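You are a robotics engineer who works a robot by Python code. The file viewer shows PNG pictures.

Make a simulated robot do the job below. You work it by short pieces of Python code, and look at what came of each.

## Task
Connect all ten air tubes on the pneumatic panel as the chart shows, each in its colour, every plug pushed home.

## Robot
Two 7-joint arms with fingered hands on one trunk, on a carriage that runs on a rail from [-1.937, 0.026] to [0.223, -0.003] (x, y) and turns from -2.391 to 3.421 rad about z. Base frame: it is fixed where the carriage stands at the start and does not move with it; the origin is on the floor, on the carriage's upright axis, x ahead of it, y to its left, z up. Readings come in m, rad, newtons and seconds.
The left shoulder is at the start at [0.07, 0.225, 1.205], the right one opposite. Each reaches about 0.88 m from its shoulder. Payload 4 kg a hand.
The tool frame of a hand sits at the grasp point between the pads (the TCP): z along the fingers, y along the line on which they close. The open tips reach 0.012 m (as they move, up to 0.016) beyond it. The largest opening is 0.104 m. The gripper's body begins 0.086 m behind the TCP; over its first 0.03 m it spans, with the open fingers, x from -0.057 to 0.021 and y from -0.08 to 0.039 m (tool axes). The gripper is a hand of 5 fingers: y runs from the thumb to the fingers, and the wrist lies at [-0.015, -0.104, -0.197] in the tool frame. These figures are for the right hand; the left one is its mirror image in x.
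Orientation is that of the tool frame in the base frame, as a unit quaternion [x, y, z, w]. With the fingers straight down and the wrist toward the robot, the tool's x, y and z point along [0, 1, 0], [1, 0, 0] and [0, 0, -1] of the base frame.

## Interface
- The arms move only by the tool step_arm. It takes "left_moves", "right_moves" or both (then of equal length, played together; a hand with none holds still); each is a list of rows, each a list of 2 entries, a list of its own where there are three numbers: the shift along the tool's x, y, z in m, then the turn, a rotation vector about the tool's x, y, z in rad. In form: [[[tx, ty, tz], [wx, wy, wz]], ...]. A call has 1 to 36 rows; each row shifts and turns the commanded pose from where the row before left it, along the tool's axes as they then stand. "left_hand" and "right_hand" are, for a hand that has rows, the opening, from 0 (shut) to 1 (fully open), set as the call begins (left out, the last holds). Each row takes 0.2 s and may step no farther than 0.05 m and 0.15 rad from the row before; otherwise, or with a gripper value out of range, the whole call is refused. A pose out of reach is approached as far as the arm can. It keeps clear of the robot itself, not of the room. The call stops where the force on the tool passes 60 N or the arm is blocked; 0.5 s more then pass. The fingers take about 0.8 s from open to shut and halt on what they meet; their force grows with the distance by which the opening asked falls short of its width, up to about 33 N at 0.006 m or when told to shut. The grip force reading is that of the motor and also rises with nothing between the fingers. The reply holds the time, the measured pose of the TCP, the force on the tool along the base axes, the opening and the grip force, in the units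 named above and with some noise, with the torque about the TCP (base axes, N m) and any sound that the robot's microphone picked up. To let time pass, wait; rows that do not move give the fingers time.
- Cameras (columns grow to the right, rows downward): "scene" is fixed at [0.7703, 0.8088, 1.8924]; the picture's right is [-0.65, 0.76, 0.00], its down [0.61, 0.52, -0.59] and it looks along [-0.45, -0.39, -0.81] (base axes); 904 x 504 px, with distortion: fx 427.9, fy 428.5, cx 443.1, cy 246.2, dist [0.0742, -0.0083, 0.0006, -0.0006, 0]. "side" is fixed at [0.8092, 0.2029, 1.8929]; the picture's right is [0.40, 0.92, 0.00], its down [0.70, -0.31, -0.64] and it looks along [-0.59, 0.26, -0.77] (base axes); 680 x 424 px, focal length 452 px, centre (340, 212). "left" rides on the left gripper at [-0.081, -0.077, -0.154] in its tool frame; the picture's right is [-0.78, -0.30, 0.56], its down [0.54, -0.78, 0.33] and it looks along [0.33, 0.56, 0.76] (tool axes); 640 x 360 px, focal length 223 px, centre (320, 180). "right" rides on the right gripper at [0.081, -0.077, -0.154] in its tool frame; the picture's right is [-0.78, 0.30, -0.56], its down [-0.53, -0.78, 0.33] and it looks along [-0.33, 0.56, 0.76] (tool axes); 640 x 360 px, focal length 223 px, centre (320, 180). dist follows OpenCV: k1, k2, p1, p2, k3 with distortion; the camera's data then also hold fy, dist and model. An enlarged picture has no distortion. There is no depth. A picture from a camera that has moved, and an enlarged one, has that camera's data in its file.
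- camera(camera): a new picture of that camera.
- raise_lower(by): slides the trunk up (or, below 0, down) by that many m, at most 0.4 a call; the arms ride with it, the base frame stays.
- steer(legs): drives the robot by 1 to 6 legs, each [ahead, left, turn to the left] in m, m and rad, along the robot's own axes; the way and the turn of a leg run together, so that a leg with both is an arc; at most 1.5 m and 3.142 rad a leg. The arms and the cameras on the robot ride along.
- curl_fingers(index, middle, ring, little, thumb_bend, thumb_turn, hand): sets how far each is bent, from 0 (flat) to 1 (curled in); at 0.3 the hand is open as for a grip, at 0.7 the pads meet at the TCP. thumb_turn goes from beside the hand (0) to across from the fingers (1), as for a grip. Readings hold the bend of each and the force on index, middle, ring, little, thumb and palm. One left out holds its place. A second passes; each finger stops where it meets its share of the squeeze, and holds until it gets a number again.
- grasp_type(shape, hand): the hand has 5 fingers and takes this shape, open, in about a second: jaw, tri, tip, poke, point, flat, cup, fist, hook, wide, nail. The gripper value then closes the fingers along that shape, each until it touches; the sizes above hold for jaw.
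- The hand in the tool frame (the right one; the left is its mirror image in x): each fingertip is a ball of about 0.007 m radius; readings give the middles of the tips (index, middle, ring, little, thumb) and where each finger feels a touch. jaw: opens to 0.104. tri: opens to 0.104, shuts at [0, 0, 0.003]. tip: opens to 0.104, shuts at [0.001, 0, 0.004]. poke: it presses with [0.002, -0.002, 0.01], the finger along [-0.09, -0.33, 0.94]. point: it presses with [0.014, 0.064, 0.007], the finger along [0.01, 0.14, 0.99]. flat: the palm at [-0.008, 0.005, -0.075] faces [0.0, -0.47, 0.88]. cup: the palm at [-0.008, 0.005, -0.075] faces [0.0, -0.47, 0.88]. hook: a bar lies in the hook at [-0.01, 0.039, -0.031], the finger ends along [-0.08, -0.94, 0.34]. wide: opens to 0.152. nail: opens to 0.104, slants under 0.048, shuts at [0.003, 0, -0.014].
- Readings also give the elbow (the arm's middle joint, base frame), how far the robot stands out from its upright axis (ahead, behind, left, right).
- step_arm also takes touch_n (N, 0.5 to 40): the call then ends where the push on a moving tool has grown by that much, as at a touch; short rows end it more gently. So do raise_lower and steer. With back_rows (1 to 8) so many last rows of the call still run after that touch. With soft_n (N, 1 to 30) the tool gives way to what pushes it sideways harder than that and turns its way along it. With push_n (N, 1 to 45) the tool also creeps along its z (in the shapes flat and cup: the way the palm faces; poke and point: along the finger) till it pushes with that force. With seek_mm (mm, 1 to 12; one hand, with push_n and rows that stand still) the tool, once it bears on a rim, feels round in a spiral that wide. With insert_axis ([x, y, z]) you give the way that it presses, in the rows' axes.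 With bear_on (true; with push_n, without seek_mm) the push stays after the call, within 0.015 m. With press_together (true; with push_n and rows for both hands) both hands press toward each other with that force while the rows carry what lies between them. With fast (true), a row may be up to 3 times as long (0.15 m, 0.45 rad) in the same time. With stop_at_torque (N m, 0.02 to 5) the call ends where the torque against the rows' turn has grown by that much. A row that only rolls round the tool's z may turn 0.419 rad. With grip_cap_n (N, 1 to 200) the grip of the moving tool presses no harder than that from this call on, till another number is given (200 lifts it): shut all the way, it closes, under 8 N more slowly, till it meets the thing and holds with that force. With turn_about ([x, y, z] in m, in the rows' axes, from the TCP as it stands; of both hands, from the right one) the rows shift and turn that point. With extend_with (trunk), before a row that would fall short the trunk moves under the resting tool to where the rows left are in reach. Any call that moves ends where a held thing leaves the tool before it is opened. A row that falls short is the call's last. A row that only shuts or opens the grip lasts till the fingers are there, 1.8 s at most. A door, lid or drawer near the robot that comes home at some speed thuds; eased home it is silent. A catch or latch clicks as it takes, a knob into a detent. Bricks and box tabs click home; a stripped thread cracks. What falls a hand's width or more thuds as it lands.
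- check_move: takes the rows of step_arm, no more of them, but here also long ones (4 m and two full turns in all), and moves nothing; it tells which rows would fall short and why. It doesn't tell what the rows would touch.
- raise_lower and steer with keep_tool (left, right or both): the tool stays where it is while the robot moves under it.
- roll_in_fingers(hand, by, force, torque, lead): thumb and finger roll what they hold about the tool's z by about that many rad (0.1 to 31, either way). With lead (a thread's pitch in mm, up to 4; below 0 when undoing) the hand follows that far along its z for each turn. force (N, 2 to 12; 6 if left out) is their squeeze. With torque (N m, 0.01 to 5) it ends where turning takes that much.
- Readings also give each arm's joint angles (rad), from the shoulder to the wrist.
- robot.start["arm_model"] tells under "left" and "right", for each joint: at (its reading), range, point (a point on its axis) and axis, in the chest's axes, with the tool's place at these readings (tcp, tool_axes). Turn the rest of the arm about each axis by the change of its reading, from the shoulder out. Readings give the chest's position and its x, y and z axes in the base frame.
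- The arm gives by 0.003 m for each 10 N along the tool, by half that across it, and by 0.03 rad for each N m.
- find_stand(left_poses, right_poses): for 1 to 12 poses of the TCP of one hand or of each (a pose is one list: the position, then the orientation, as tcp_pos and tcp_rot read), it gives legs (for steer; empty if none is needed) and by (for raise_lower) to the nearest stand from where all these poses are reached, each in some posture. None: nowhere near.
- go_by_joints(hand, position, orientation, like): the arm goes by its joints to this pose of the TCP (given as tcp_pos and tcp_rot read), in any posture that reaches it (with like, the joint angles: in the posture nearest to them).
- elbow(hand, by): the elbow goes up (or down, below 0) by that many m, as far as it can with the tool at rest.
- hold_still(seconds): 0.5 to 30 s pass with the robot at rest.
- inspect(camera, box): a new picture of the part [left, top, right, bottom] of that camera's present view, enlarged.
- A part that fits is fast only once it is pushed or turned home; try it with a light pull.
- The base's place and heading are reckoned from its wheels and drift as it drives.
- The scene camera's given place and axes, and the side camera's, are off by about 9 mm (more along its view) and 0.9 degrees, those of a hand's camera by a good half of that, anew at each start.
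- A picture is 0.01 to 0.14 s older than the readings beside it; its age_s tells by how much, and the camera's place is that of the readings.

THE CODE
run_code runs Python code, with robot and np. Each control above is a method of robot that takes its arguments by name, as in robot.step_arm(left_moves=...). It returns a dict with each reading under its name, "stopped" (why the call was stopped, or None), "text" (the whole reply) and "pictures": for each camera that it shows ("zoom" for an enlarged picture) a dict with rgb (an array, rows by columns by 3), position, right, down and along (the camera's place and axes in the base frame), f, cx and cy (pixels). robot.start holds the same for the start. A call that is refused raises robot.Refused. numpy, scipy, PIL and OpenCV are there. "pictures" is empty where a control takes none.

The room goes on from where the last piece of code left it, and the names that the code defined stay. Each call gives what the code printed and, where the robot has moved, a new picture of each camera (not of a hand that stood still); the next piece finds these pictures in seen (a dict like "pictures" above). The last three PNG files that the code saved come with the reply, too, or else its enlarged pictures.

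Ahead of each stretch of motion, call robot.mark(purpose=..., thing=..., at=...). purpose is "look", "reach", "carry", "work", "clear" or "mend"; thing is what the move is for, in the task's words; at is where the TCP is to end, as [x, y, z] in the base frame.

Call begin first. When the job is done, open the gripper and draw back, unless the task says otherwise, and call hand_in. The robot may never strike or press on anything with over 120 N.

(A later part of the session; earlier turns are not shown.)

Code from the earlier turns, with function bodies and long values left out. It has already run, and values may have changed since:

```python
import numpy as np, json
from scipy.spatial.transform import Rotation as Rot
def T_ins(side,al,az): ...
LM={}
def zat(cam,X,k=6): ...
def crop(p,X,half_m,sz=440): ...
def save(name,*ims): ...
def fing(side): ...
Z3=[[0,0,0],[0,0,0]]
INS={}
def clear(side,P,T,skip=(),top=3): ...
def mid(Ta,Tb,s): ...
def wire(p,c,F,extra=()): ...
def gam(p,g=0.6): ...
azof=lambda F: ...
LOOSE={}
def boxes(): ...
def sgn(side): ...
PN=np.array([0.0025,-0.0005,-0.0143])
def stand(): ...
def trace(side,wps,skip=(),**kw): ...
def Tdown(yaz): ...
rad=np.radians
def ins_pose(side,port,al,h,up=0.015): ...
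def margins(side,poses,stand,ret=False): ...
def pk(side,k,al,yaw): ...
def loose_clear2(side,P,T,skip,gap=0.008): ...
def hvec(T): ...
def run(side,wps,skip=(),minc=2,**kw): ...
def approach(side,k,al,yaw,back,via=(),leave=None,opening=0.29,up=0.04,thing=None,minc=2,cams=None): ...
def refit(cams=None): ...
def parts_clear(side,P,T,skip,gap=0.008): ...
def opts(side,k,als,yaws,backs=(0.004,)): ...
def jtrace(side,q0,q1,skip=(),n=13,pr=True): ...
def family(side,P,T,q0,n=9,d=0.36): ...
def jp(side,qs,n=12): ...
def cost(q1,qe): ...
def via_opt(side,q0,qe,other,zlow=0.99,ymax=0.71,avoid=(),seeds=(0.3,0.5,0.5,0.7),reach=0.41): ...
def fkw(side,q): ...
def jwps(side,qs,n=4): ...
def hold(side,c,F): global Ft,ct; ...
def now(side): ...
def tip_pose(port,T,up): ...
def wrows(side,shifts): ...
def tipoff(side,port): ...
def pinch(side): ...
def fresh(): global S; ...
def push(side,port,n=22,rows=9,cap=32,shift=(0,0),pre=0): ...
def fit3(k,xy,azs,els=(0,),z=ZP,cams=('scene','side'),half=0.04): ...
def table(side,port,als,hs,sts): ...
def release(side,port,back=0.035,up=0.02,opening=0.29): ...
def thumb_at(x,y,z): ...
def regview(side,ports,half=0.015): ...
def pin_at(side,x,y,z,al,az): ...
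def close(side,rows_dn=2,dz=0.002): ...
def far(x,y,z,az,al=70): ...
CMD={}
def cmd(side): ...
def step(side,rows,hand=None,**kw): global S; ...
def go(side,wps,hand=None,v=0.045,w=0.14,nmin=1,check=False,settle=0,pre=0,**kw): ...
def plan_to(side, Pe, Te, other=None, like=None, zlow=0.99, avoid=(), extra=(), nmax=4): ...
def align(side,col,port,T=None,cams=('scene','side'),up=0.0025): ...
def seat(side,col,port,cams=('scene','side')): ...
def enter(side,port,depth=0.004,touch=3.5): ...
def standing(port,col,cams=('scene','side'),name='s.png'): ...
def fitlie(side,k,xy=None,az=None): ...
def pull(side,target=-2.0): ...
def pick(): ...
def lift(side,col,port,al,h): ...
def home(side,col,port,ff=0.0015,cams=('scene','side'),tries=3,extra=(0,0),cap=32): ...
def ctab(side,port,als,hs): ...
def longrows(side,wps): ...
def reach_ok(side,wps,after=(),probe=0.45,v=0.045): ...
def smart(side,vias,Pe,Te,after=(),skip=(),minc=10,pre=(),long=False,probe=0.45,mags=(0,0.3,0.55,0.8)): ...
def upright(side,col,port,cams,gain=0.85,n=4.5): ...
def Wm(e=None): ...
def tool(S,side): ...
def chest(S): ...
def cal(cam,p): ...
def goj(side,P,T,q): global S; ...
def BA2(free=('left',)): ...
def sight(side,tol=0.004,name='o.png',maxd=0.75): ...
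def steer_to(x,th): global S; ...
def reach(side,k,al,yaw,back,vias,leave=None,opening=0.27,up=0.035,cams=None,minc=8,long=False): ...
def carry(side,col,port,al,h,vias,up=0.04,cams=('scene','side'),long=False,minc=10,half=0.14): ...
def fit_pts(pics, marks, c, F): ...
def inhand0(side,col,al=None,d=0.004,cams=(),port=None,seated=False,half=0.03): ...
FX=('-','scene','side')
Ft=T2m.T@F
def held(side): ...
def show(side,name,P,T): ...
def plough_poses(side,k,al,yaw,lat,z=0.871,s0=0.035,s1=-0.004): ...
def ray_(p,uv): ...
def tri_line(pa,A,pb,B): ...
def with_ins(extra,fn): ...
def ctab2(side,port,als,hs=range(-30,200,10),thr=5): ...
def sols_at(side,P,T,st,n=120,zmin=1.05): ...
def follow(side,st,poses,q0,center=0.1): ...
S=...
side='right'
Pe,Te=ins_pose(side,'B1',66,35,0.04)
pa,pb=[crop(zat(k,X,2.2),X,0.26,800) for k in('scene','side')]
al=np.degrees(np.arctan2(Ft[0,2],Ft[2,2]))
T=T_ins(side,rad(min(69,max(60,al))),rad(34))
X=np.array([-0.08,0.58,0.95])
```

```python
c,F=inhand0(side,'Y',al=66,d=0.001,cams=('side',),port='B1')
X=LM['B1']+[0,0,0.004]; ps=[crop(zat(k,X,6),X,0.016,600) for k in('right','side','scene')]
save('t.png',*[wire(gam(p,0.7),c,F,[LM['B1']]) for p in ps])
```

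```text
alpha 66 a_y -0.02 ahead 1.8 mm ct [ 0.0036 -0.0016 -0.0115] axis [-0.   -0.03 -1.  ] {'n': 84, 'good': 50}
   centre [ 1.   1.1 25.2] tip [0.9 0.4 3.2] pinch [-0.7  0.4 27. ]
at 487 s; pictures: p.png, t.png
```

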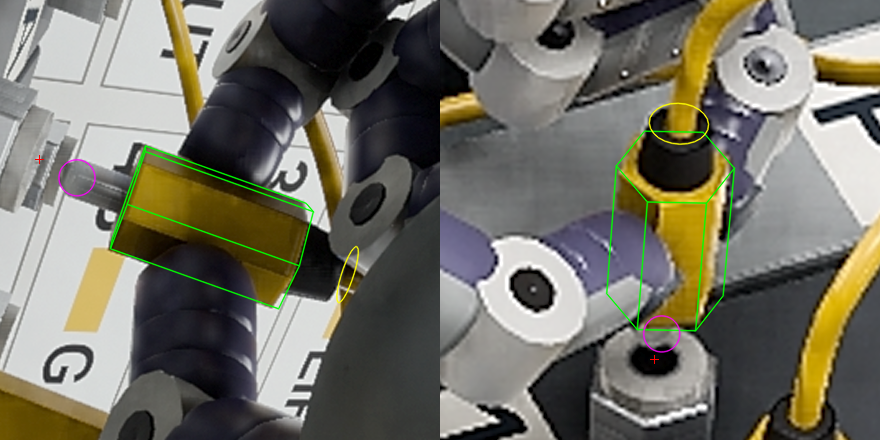

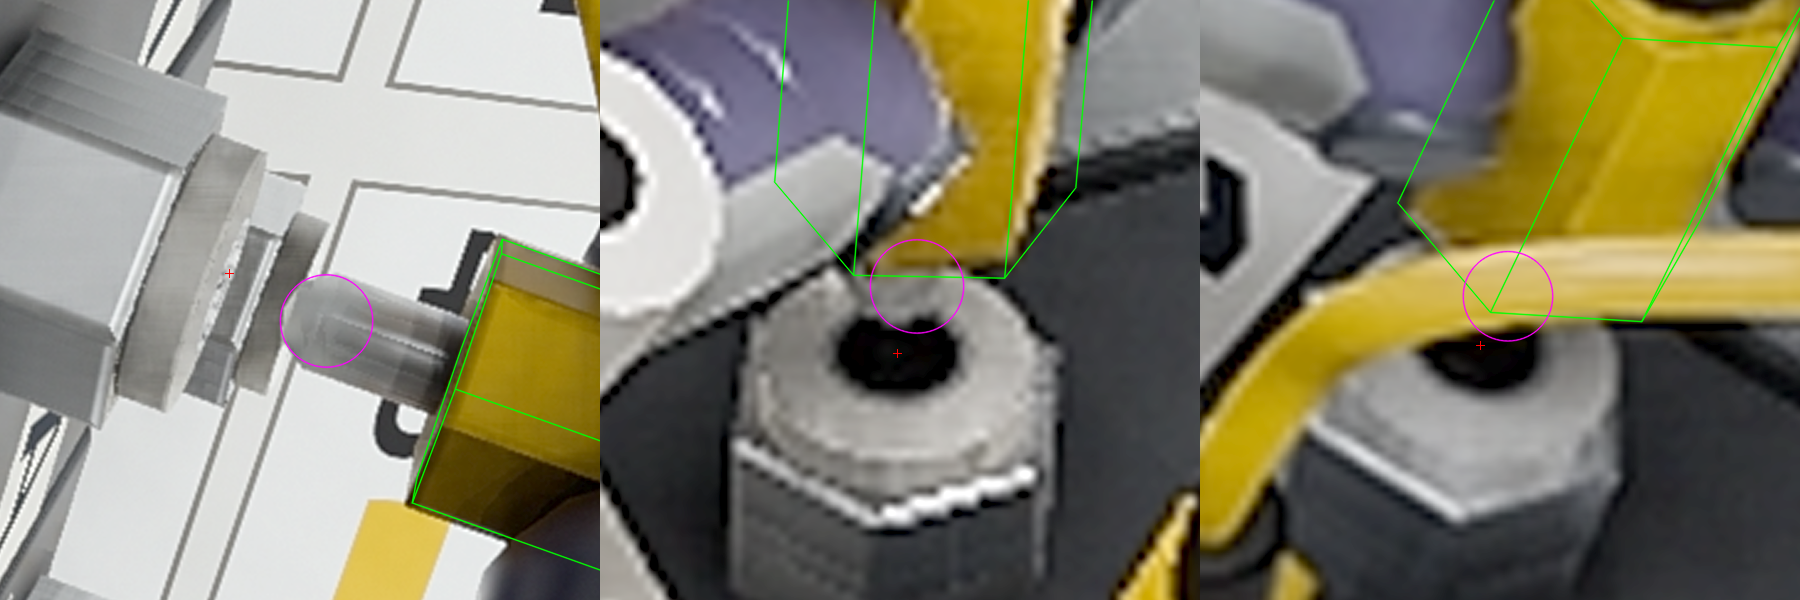

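```python
t=tipoff(side,'B1'); hold(side,c-np.r_[t[:2],0]+[0.0002,-0.0003,0],F)
robot.mark(purpose='work',thing='yellow plug into port 1B',at=(tool(S,side)[0]-[0,0,0.012]).round(3).tolist())
enter(side,'B1'); c,F=inhand0(side,'Y',cams=('side',),port='B1')
X=LM['B1']+[0,0,0.004]; ps=[crop(zat(k,X,6),X,0.016,500) for k in('right','side','scene')]
save('t.png',*[wire(gam(p,0.7),c,F,[LM['B1']]) for p in ps])
```

```text
enter None tip [-0.2  0.2 -2.6] F [0.5, -0.2, 3.2] [13.8, 0.0, 0.1, 0.0, 14.1, 0.0]
alpha 67 a_y -0.04 ahead 1.4 mm ct [ 0.0032 -0.0018 -0.0114] axis [-0.01 -0.05 -1.  ] {'n': 93, 'good': 55}
   centre [ 1.1  1.6 19.7] tip [ 0.9  0.4 -2.3] pinch [-0.4  0.2 21.2]
at 489 s; pictures: scene, right, side, p.png, t.png
```

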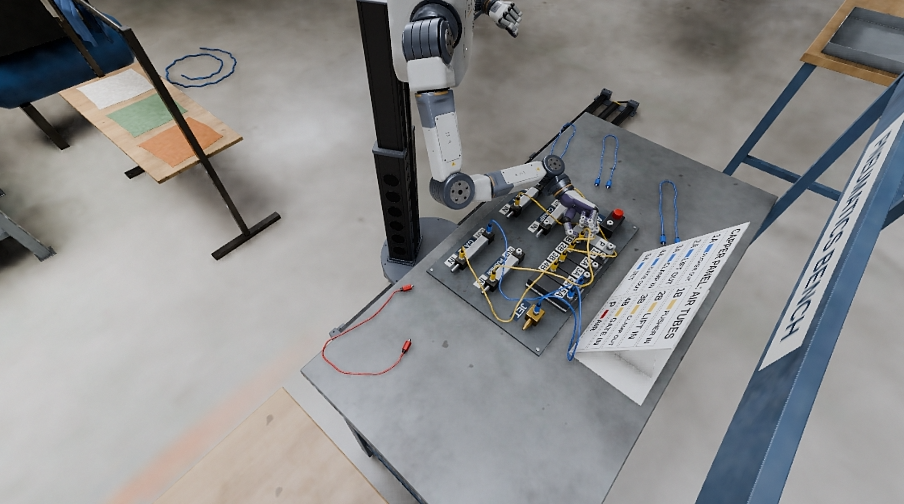

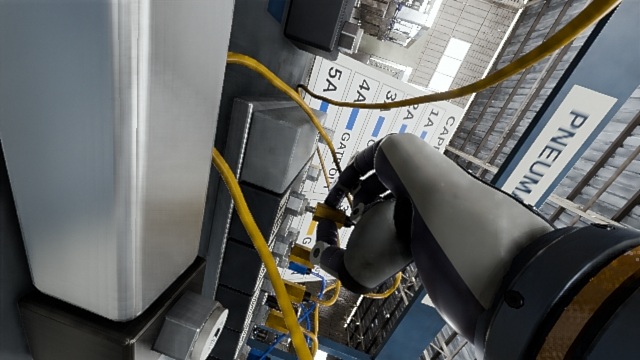

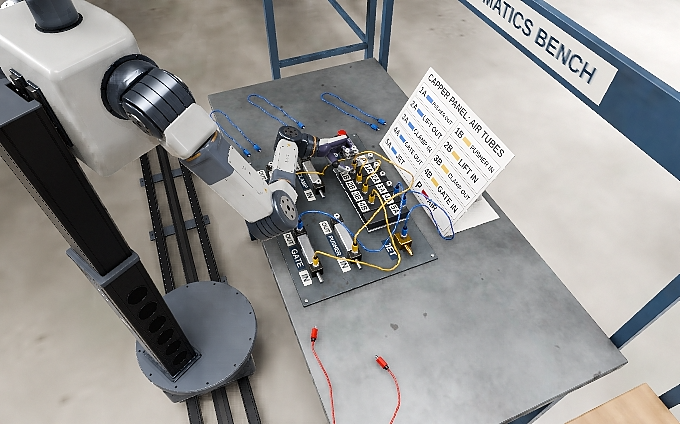

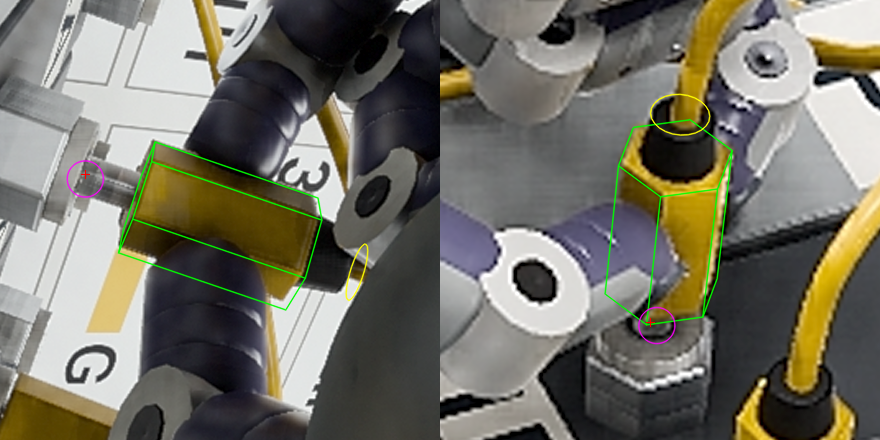

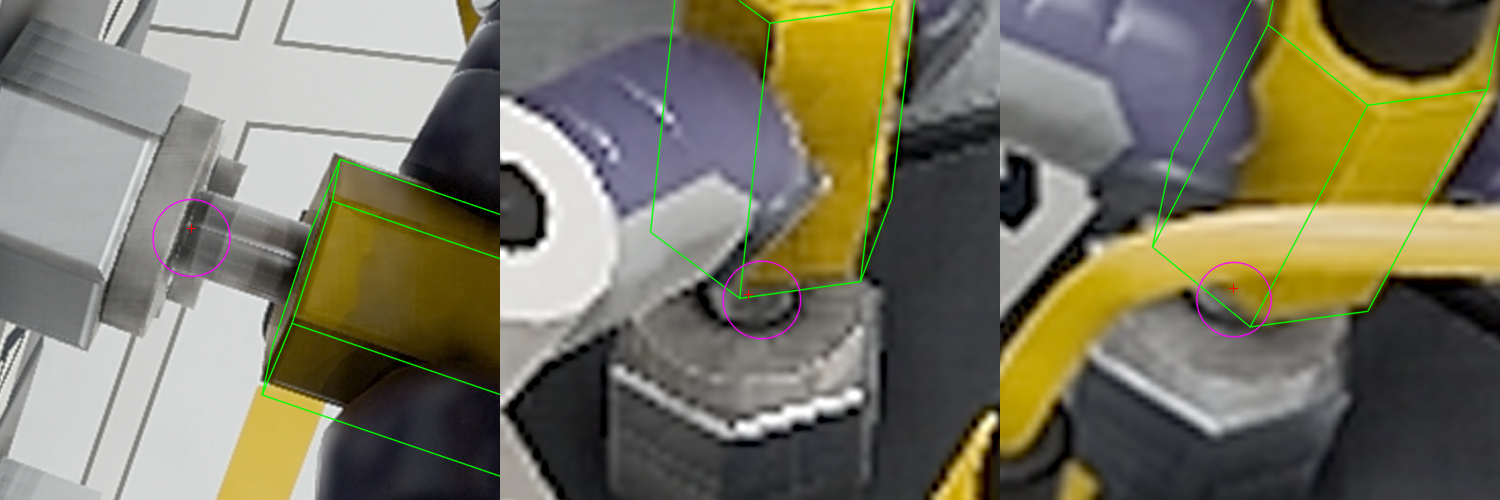

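```python
sn=home(side,'Y','B1',cams=('side',),tries=2,ff=0.0012,extra=(-0.0003,-0.0005)); fing(side)
if sn:
    pull(side)
    if S[side+'_wrist_force'][2]>0: step(side,wrows(side,[[0,0,0.0012]])+[Z3]*2); print(S[side+'_wrist_force'])
    c,F=inhand0(side,'Y',cams=('side',),port='B1',seated=True)
X=np.array([-0.03,0.58,0.95]); save('t.png',*[crop(zat(k,X,3),X,0.18,700) for k in('scene','side')])
```

```text
push None [-1.5, 4.8, 21.3] [30.0, 0.0, 0.0, 0.0, 31.1, 0.1] 0.0049 pinch off [-1.9  3.8 15.1] []
alpha 67 a_y -0.28 ahead -1.9 mm ct [-0.0013 -0.0002 -0.0152] axis [ 0.12 -0.24 -0.96] {'n': 76, 'good': 55}
   centre [-1.5  4.4 16.9] tip [ 1.  -0.8 -4.3] pinch [-1.9  3.8 15.1]
lean [-0.12   0.247]
push None [-6.1, 10.6, 23.3] [34.2, 0.0, 0.0, 0.1, 29.7, 0.0] 0.0049 pinch off [-0.2  1.7 14.2] []
alpha 66 a_y -0.21 ahead -3.5 mm ct [-0.0027  0.0028 -0.0164] axis [ 0.1  -0.17 -0.98] {'n': 73, 'good': 41}
   centre [-1.3  3.6 17.3] tip [ 0.9 -0.1 -4.3] pinch [-0.2  1.7 14.2]
{'opening': 0.0049, 'finger_force': 31.3, 'finger forces': [34.2, 0.0, 0.0, 0.1, 29.7, 0.0], 'bend': [0.75, 1.0, 1.0, 1.0, 1.0, 1.0], 'touch': [[0.0036, 0.0075, -0.0146], None, None, None, [-0.0034, -0.0061, -0.0145]], 'wrist_force': [-6.1, 10.6, 23.3], 'wrist_torque': [-0.1, 0.29, -0.18]} tips [0.0039, 0.0108, -0.0123] [-0.0036, -0.0094, -0.0181] stopped None
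at 492 s; pictures: scene, right, side, p.png, t.png
```

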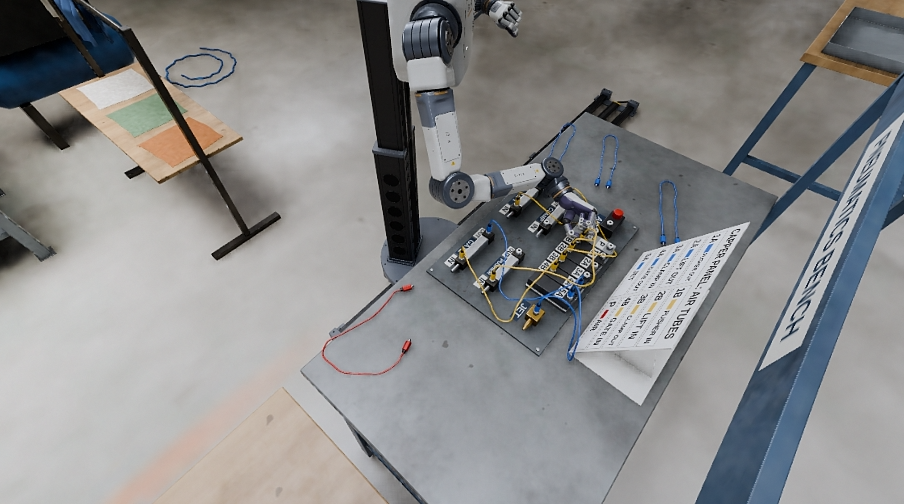

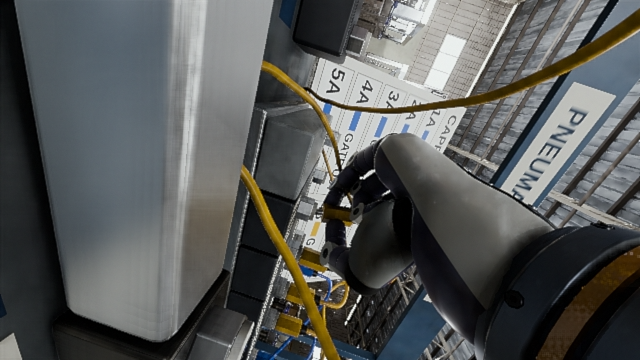

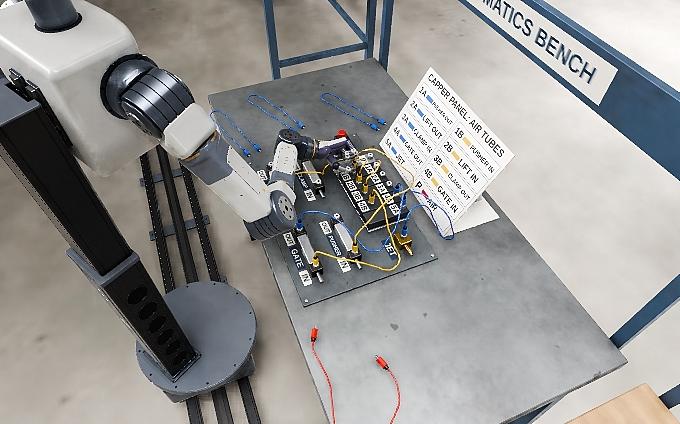

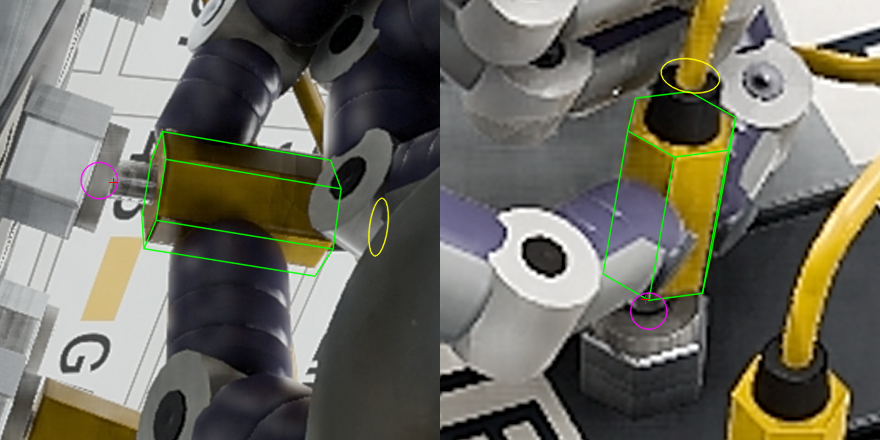

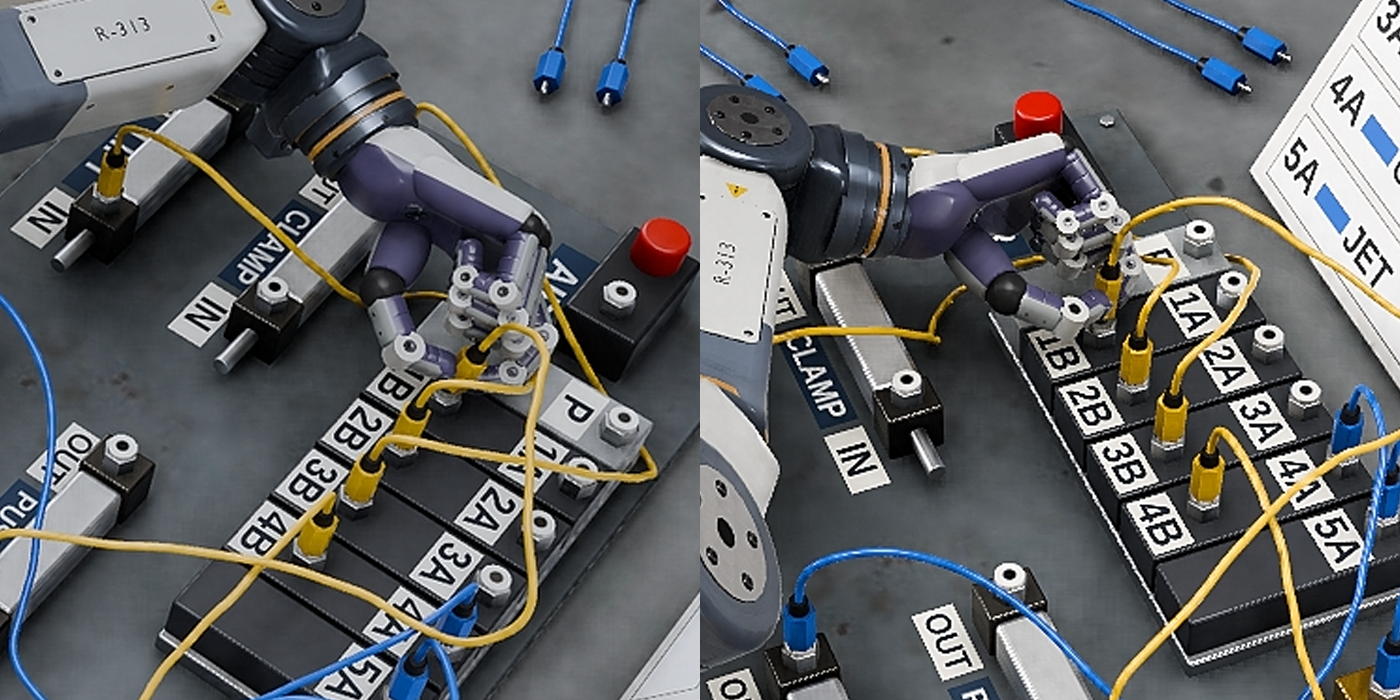

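```python
f=np.array(S['right_wrist_force']); d=np.r_[f[:2]/6e3,(f[2]-5)/2.4e3]; print(d)
step(side,wrows(side,[d/2]*2)+[Z3]*2); fing(side)
c,F=inhand0(side,'Y',cams=('side',),port='B1',seated=True)
for al,r in ((65,0),(65,0.1),(62,0.1),(62,0.18),(60,0.2)):
    T0=T_ins(side,rad(al),rad(34)); Tr=Rot.from_rotvec(np.array([np.cos(rad(34)),np.sin(rad(34)),0])*r).as_matrix()@T0
    print(al,r,np.round(Tr[:,1],2),clear(side,LM['B1']+[0,0,0.009]-Tr@(PN*sgn(side)),Tr,skip=('B1',),top=4))
```

```text
[-0.001   0.0018  0.0076]
{'opening': 0.0048, 'finger_force': 31.7, 'finger forces': [34.0, 0.0, 0.0, 0.1, 32.2, 0.0], 'bend': [0.75, 1.0, 1.0, 1.0, 1.0, 1.0], 'touch': [[0.0036, 0.0071, -0.0142], None, None, None, [-0.0023, -0.0066, -0.0151]], 'wrist_force': [-2.9, 6.2, 11.6], 'wrist_torque': [-0.04, 0.19, -0.11]} tips [0.0039, 0.0108, -0.0123] [-0.0031, -0.0099, -0.0169] stopped None
alpha 67 a_y -0.16 ahead -2.7 mm ct [-0.0019 -0.0002 -0.0165] axis [ 0.06 -0.13 -0.99] {'n': 74, 'good': 42}
   centre [-0.5  3.  17.9] tip [ 0.8  0.  -3.9] pinch [-0.2  3.9 15.1]
65 0 [-0.56  0.83  0.  ] [(10, 'thumb', 'manifold'), (11, 'idx', 'manifold'), (21, 'cam', 'cylL'), (21, 'thumb', 'B2*')]
65 0.1 [-0.56  0.82  0.1 ] [(9, 'thumb', 'manifold'), (13, 'idx', 'manifold'), (18, 'cam', 'plate'), (19, 'cam', 'cylL')]
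62 0.1 [-0.56  0.82  0.1 ] [(9, 'thumb', 'manifold'), (13, 'idx', 'manifold'), (20, 'thumb', 'B2*'), (21, 'cam', 'cylL')]
62 0.18 [-0.55  0.82  0.18] [(7, 'thumb', 'manifold'), (14, 'idx', 'manifold'), (20, 'cam', 'cylL'), (20, 'cam', 'cylC')]
60 0.2 [-0.55  0.81  0.2 ] [(6, 'thumb', 'manifold'), (14, 'idx', 'manifold'), (20, 'thumb', 'B2*'), (20, 'cam', 'cylL')]
at 493 s; pictures: scene, side, p.png
```

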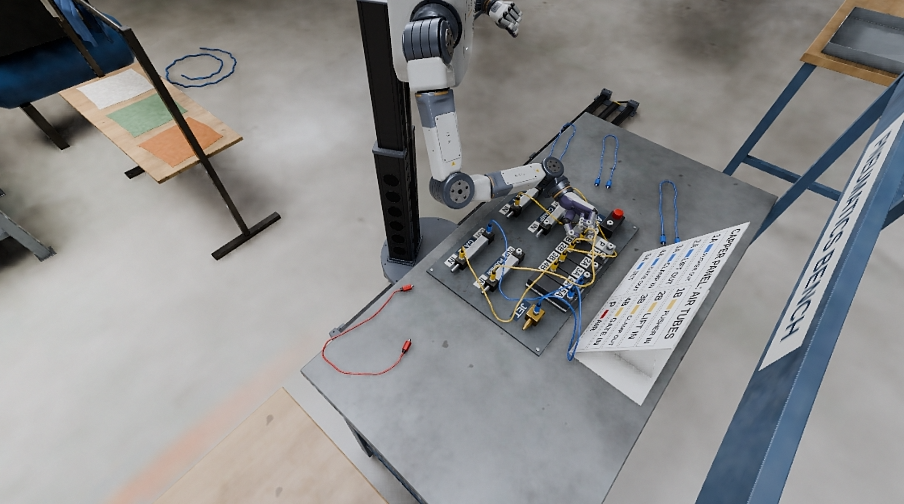

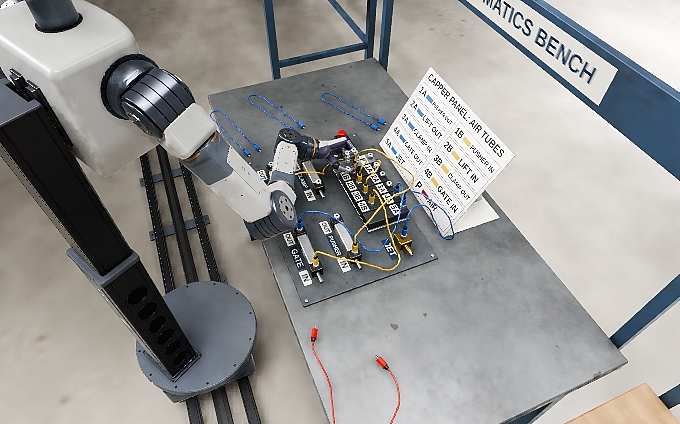

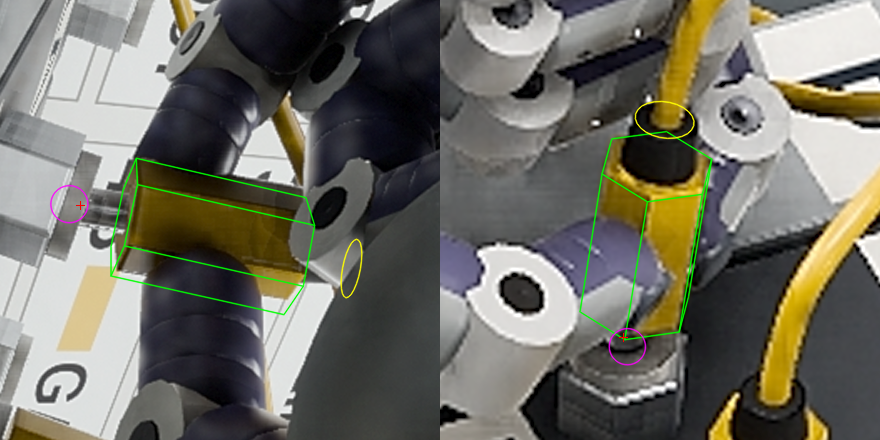

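```python
def roll_hand(side,port,r,shift=(0,0),n=8,dal=0):
    P,T=tool(S,side); c,F=now(side); h=hvec(T); ax=np.cross([0,0,1.],np.r_[T[:2,1],0]); ax/=-np.linalg.norm(ax)   # +r lifts the index side
    rv=T.T@(ax*r); m=max(2,int(np.ceil(abs(r)/0.06))); x=T.T@(LM[port]-[0,0,0.002]-P); sh=T.T@np.r_[shift,0]
    step(side,[[(sh/m).tolist(),(rv/m).tolist()]]*m+[Z3],turn_about=x.tolist()); CMD.pop(side,None)
    print('roll',S['stopped'],S[side+'_wrist_force'],np.round(tool(S,side)[1][:,1],2))
roll_hand(side,'B1',0.2,shift=(-0.0005,0.001)); fing(side)
c,F=inhand0(side,'Y',cams=('side',),port='B1',seated=True)
```

```text
roll None [-1.3, 6.6, 8.8] [-0.55  0.81  0.21]
{'opening': 0.0042, 'finger_force': 32.0, 'finger forces': [35.0, 0.0, 0.0, 0.1, 31.8, 0.0], 'bend': [0.75, 1.0, 1.0, 1.0, 1.0, 1.0], 'touch': [[0.0031, 0.007, -0.0135], None, None, None, [-0.0015, -0.0064, -0.0148]], 'wrist_force': [-1.3, 6.6, 8.8], 'wrist_torque': [0.01, 0.08, -0.08]} tips [0.0039, 0.0108, -0.0123] [-0.0031, -0.0099, -0.0169] stopped None
alpha 66 a_y -0.19 ahead -2.7 mm ct [-0.0019  0.0016 -0.0156] axis [-0.03  0.   -1.  ] {'n': 80, 'good': 47}
   centre [ 1.5 -0.  17.1] tip [ 0.9  0.  -4.9] pinch [ 1.8 -0.6 14.3]
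at 494 s; pictures: scene, right, side, p.png
```

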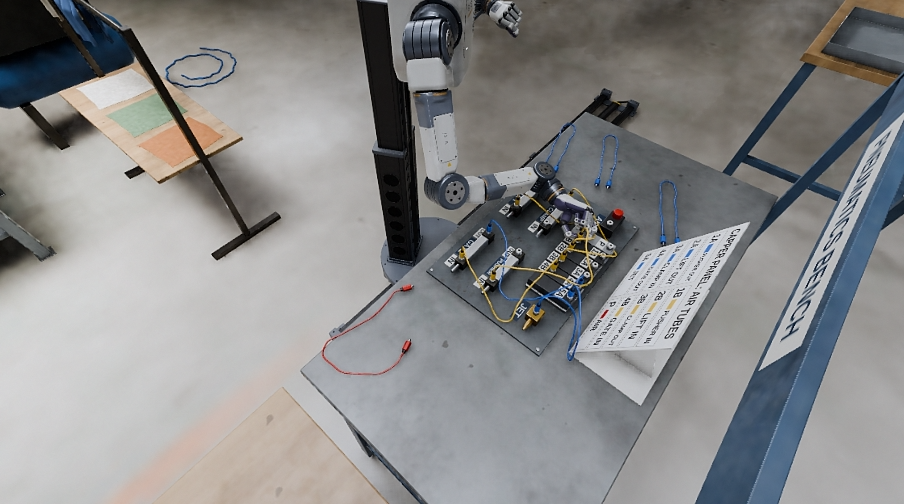

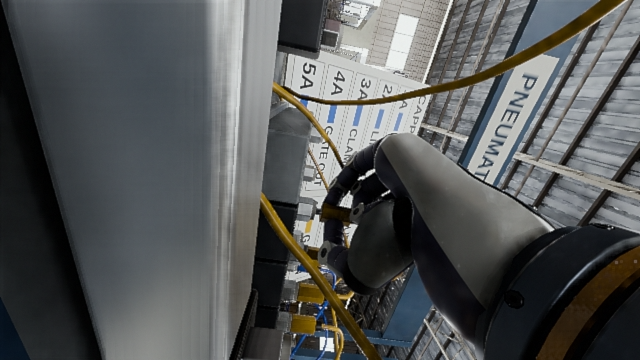

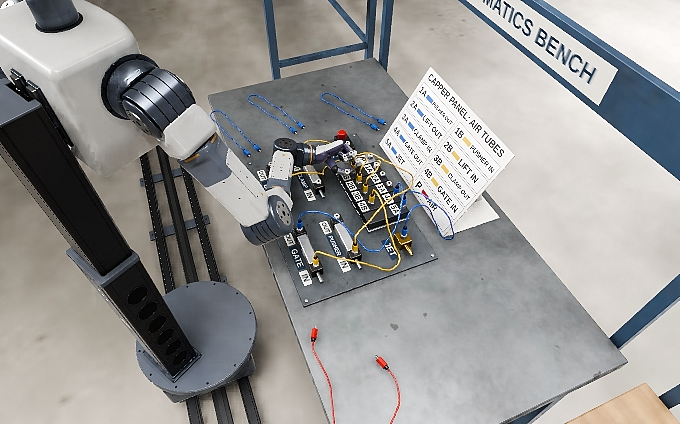

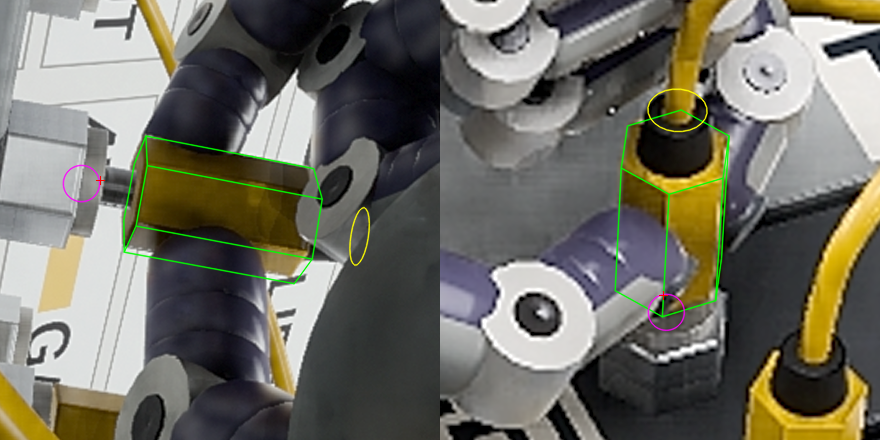

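```python
sn=push(side,'B1',n=24,rows=7,shift=(0,0.0003)); fing(side)
c,F=inhand0(side,'Y',cams=('side',),port='B1',seated=True)
```

```text
push None [-0.8, 4.0, 24.5] [37.8, 0.1, 0.1, 0.0, 31.8, 0.0] 0.0046 pinch off [ 0.4 -0.2  8.7] ['heard: snap']
{'opening': 0.0046, 'finger_force': 31.5, 'finger forces': [37.8, 0.1, 0.1, 0.0, 31.8, 0.0], 'bend': [0.75, 1.0, 1.0, 1.0, 1.0, 1.0], 'touch': [[0.0041, 0.0054, -0.0126], None, None, None, [-0.0025, -0.0058, -0.0148]], 'wrist_force': [-0.8, 4.0, 24.5], 'wrist_torque': [-0.12, 0.29, -0.09]} tips [0.0039, 0.0108, -0.0123] [-0.0038, -0.0098, -0.0171] stopped None
alpha 65 a_y -0.21 ahead -3.5 mm ct [-0.003   0.0011 -0.0161] axis [-0.01  0.01 -1.  ] {'n': 70, 'good': 51}
   centre [ 0.5 -0.3 12.2] tip [ 0.3 -0.1 -9.8] pinch [ 0.4 -0.2  8.7]
at 496 s; pictures: scene, right, side, p.png
```

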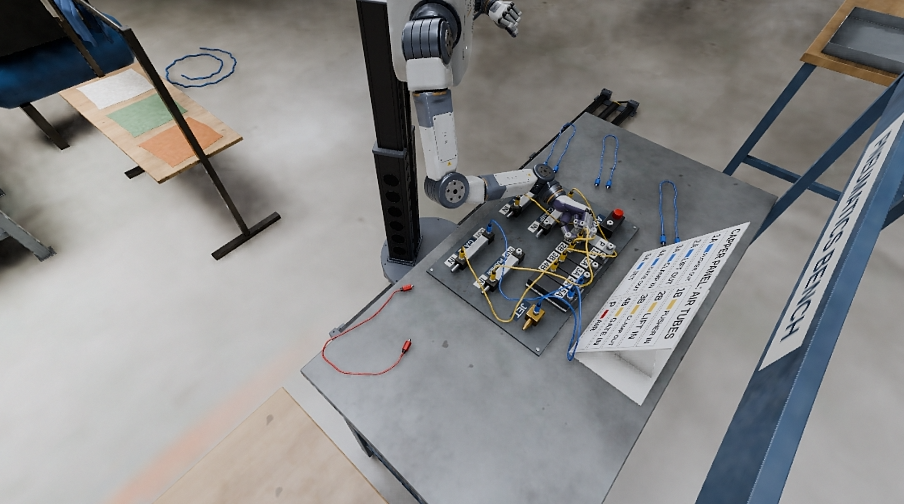

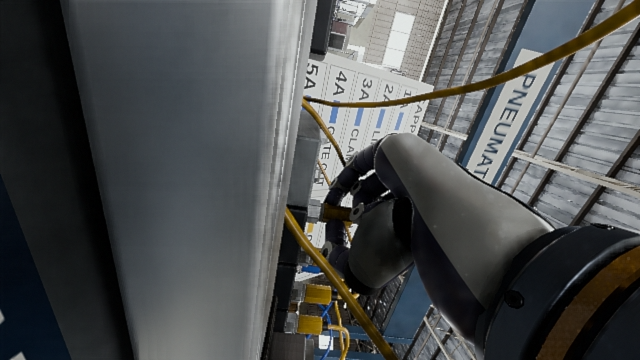

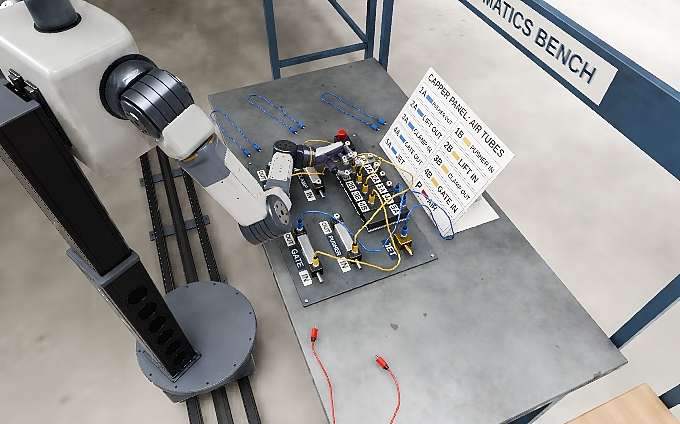

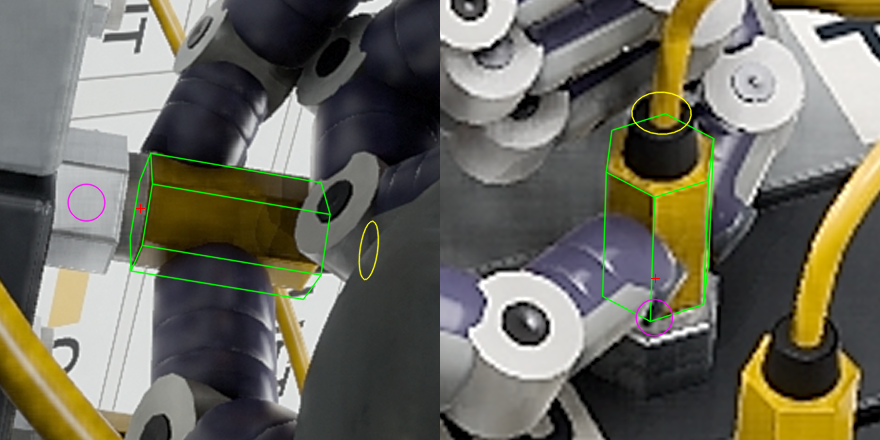

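```python
pull(side)
if S[side+'_wrist_force'][2]>0: step(side,wrows(side,[[0,0,0.0012]])+[Z3]*2); print(S[side+'_wrist_force'])
c,F=inhand0(side,'Y',cams=('side',),port='B1',seated=True); fing(side)
X=np.array([-0.12,0.5,0.95]); save('t.png',*[crop(zat(k,X,3),X,0.15,600) for k in('scene','side')],crop(zat('left',X,4),X,0.15,600))
```

```text
pull [-0.8  4.  24.5] [-2.4  4.7  7.5] [-2.2, 3.0, -1.2] k 1665 pinch rose 2.6
alpha 66 a_y -0.15 ahead -1.8 mm ct [-0.0011 -0.0004 -0.0149] axis [-0.05  0.03 -1.  ] {'n': 77, 'good': 48}
   centre [ 1.4 -0.6 13.1] tip [ 0.4  0.1 -8.8] pinch [ 1.  -1.7 11.3]
{'opening': 0.0042, 'finger_force': 31.7, 'finger forces': [33.8, 0.1, 0.0, 0.1, 34.3, 0.0], 'bend': [0.75, 1.0, 1.0, 1.0, 1.0, 1.0], 'touch': [[0.0032, 0.0059, -0.0138], None, None, None, [-0.0011, -0.006, -0.0152]], 'wrist_force': [-2.2, 3.0, -1.2], 'wrist_torque': [0.08, 0.01, -0.05]} tips [0.0037, 0.0091, -0.0125] [-0.0021, -0.0119, -0.0176] stopped None
at 498 s; pictures: scene, side, p.png, t.png
```

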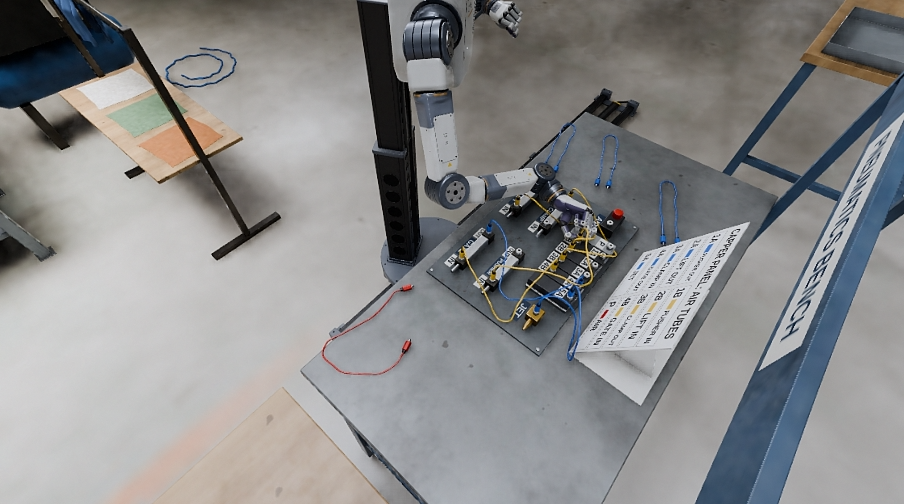

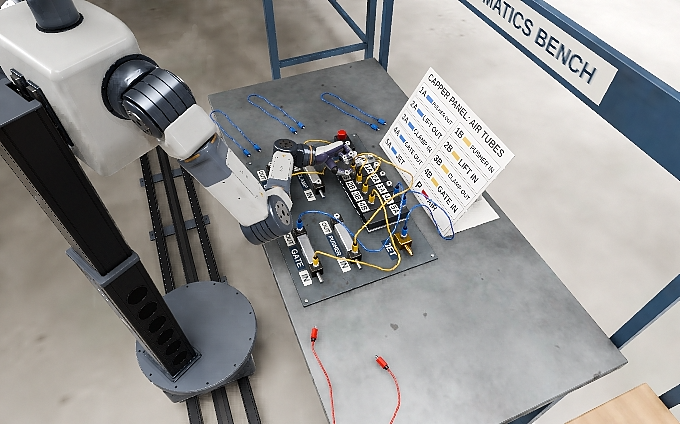

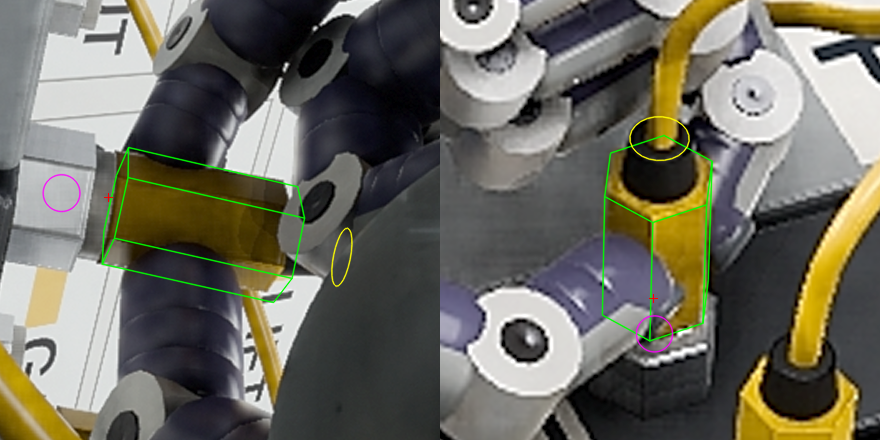

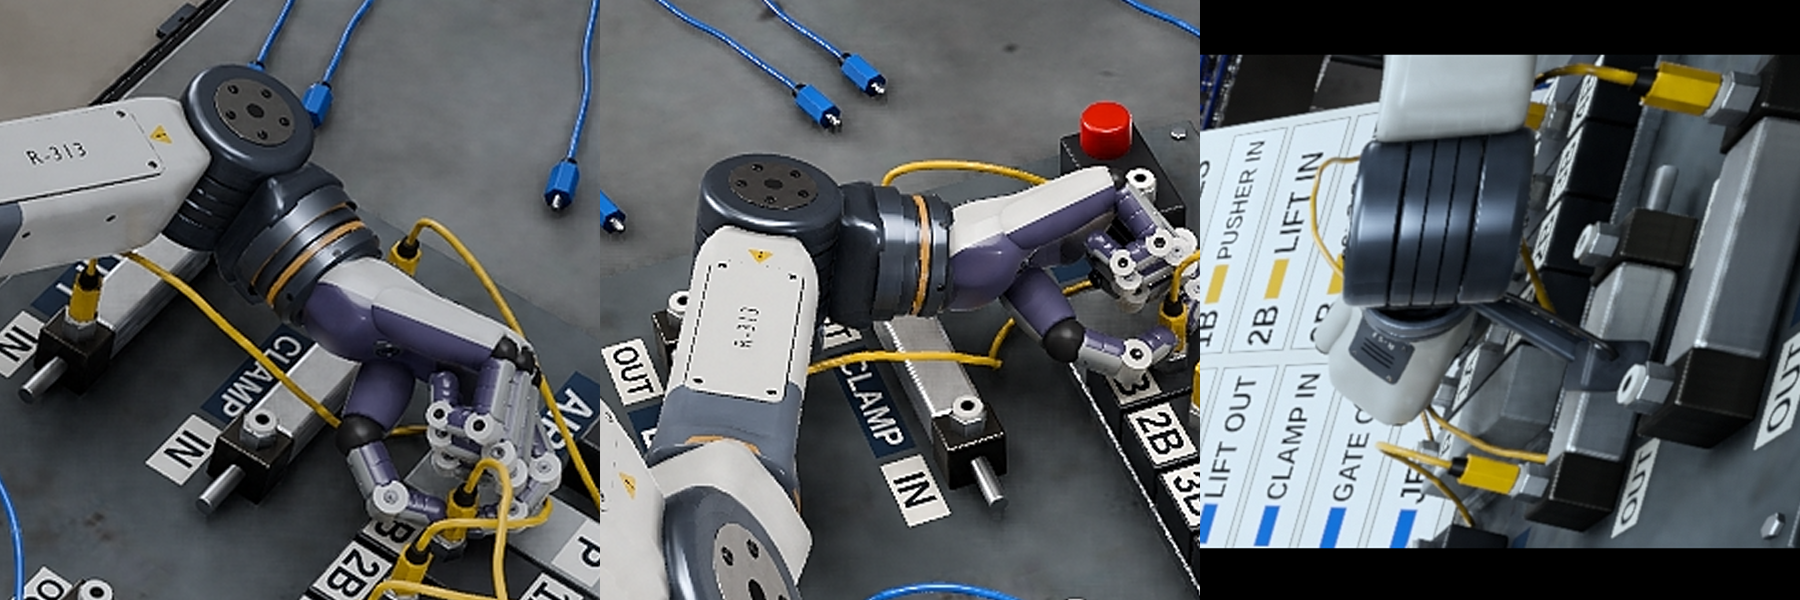

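```python
INS['B1']='Y'; LOOSE.pop('Y2b',None)
P,T=tool(S,side); Tq=T_ins(side,rad(45),rad(85))
w=[(P-hvec(T)*0.014+[0,0,0.018],T),(P-hvec(T)*0.025+[0,0,0.09],T),(np.array([-0.04,0.56,1.10]),mid(T,Tq,0.5)),(np.array([0.06,0.50,1.12]),Tq)]
print(reach_ok(side,w,probe=0)); m=trace(side,w,('B1*',),v=0.03)
if m>3:
    robot.mark(purpose='clear',thing='plug in port 1B',at=w[-1][0].round(3).tolist())
    go(side,w[:2],hand=0.28,pre=2,v=0.02); 
    if abs(S['right_wrist_force'][2])<2: go(side,w[2:])
ims=standing('B1','Y',name=None)+standing('LI','Y',name=None); save('s.png',*ims)
```

```text
(False, 'right hand would fall short: row 9, 10, 11 (row 9: joint 4 at its end (1 is at the shoulder); short by 0.031 m and 0.122 rad; another posture of the arm reaches the last pose; with extend_with the robot looks for a place from which the rows are in reach)')
15:cam/cylL 30:cam/LO 46:cam/CO* 71:cam/CO* 94:cam/LI* 114:cam/LI* 143:cam/LI* 166:idx/B2* 177:idx/B2* 190:idx/B2* 189:thumb/GO* 187:thumb/GO*
go 8 rows; stopped None err mm [ 1.9 -1.4 -2.7] deg [-0.5 -0.1 -0. ] F [0.5, 0.5, -0.2] open 0.0296 q [ 0.22  0.49 -0.75  1.8  -0.84 -1.51  0.36] []
go 9 rows; stopped None err mm [-69.   38.1  -8.5] deg [  6.8   0.3 -15.1] F [-0.2, 0.7, 0.9] open 0.0296 q [-0.24  1.35 -0.37  2.51 -0.14 -1.06  0.38] []
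B1 centre [ 0.   0.6 11.6] [-0.02 -0.02 -1.  ] {'n': 117, 'good': 82}
LI centre [-0.6 -0.5 11.1] [ 0.05  0.03 -1.  ] {'n': 62, 'good': 52}
at 503 s; pictures: scene, right, side, s.png
```

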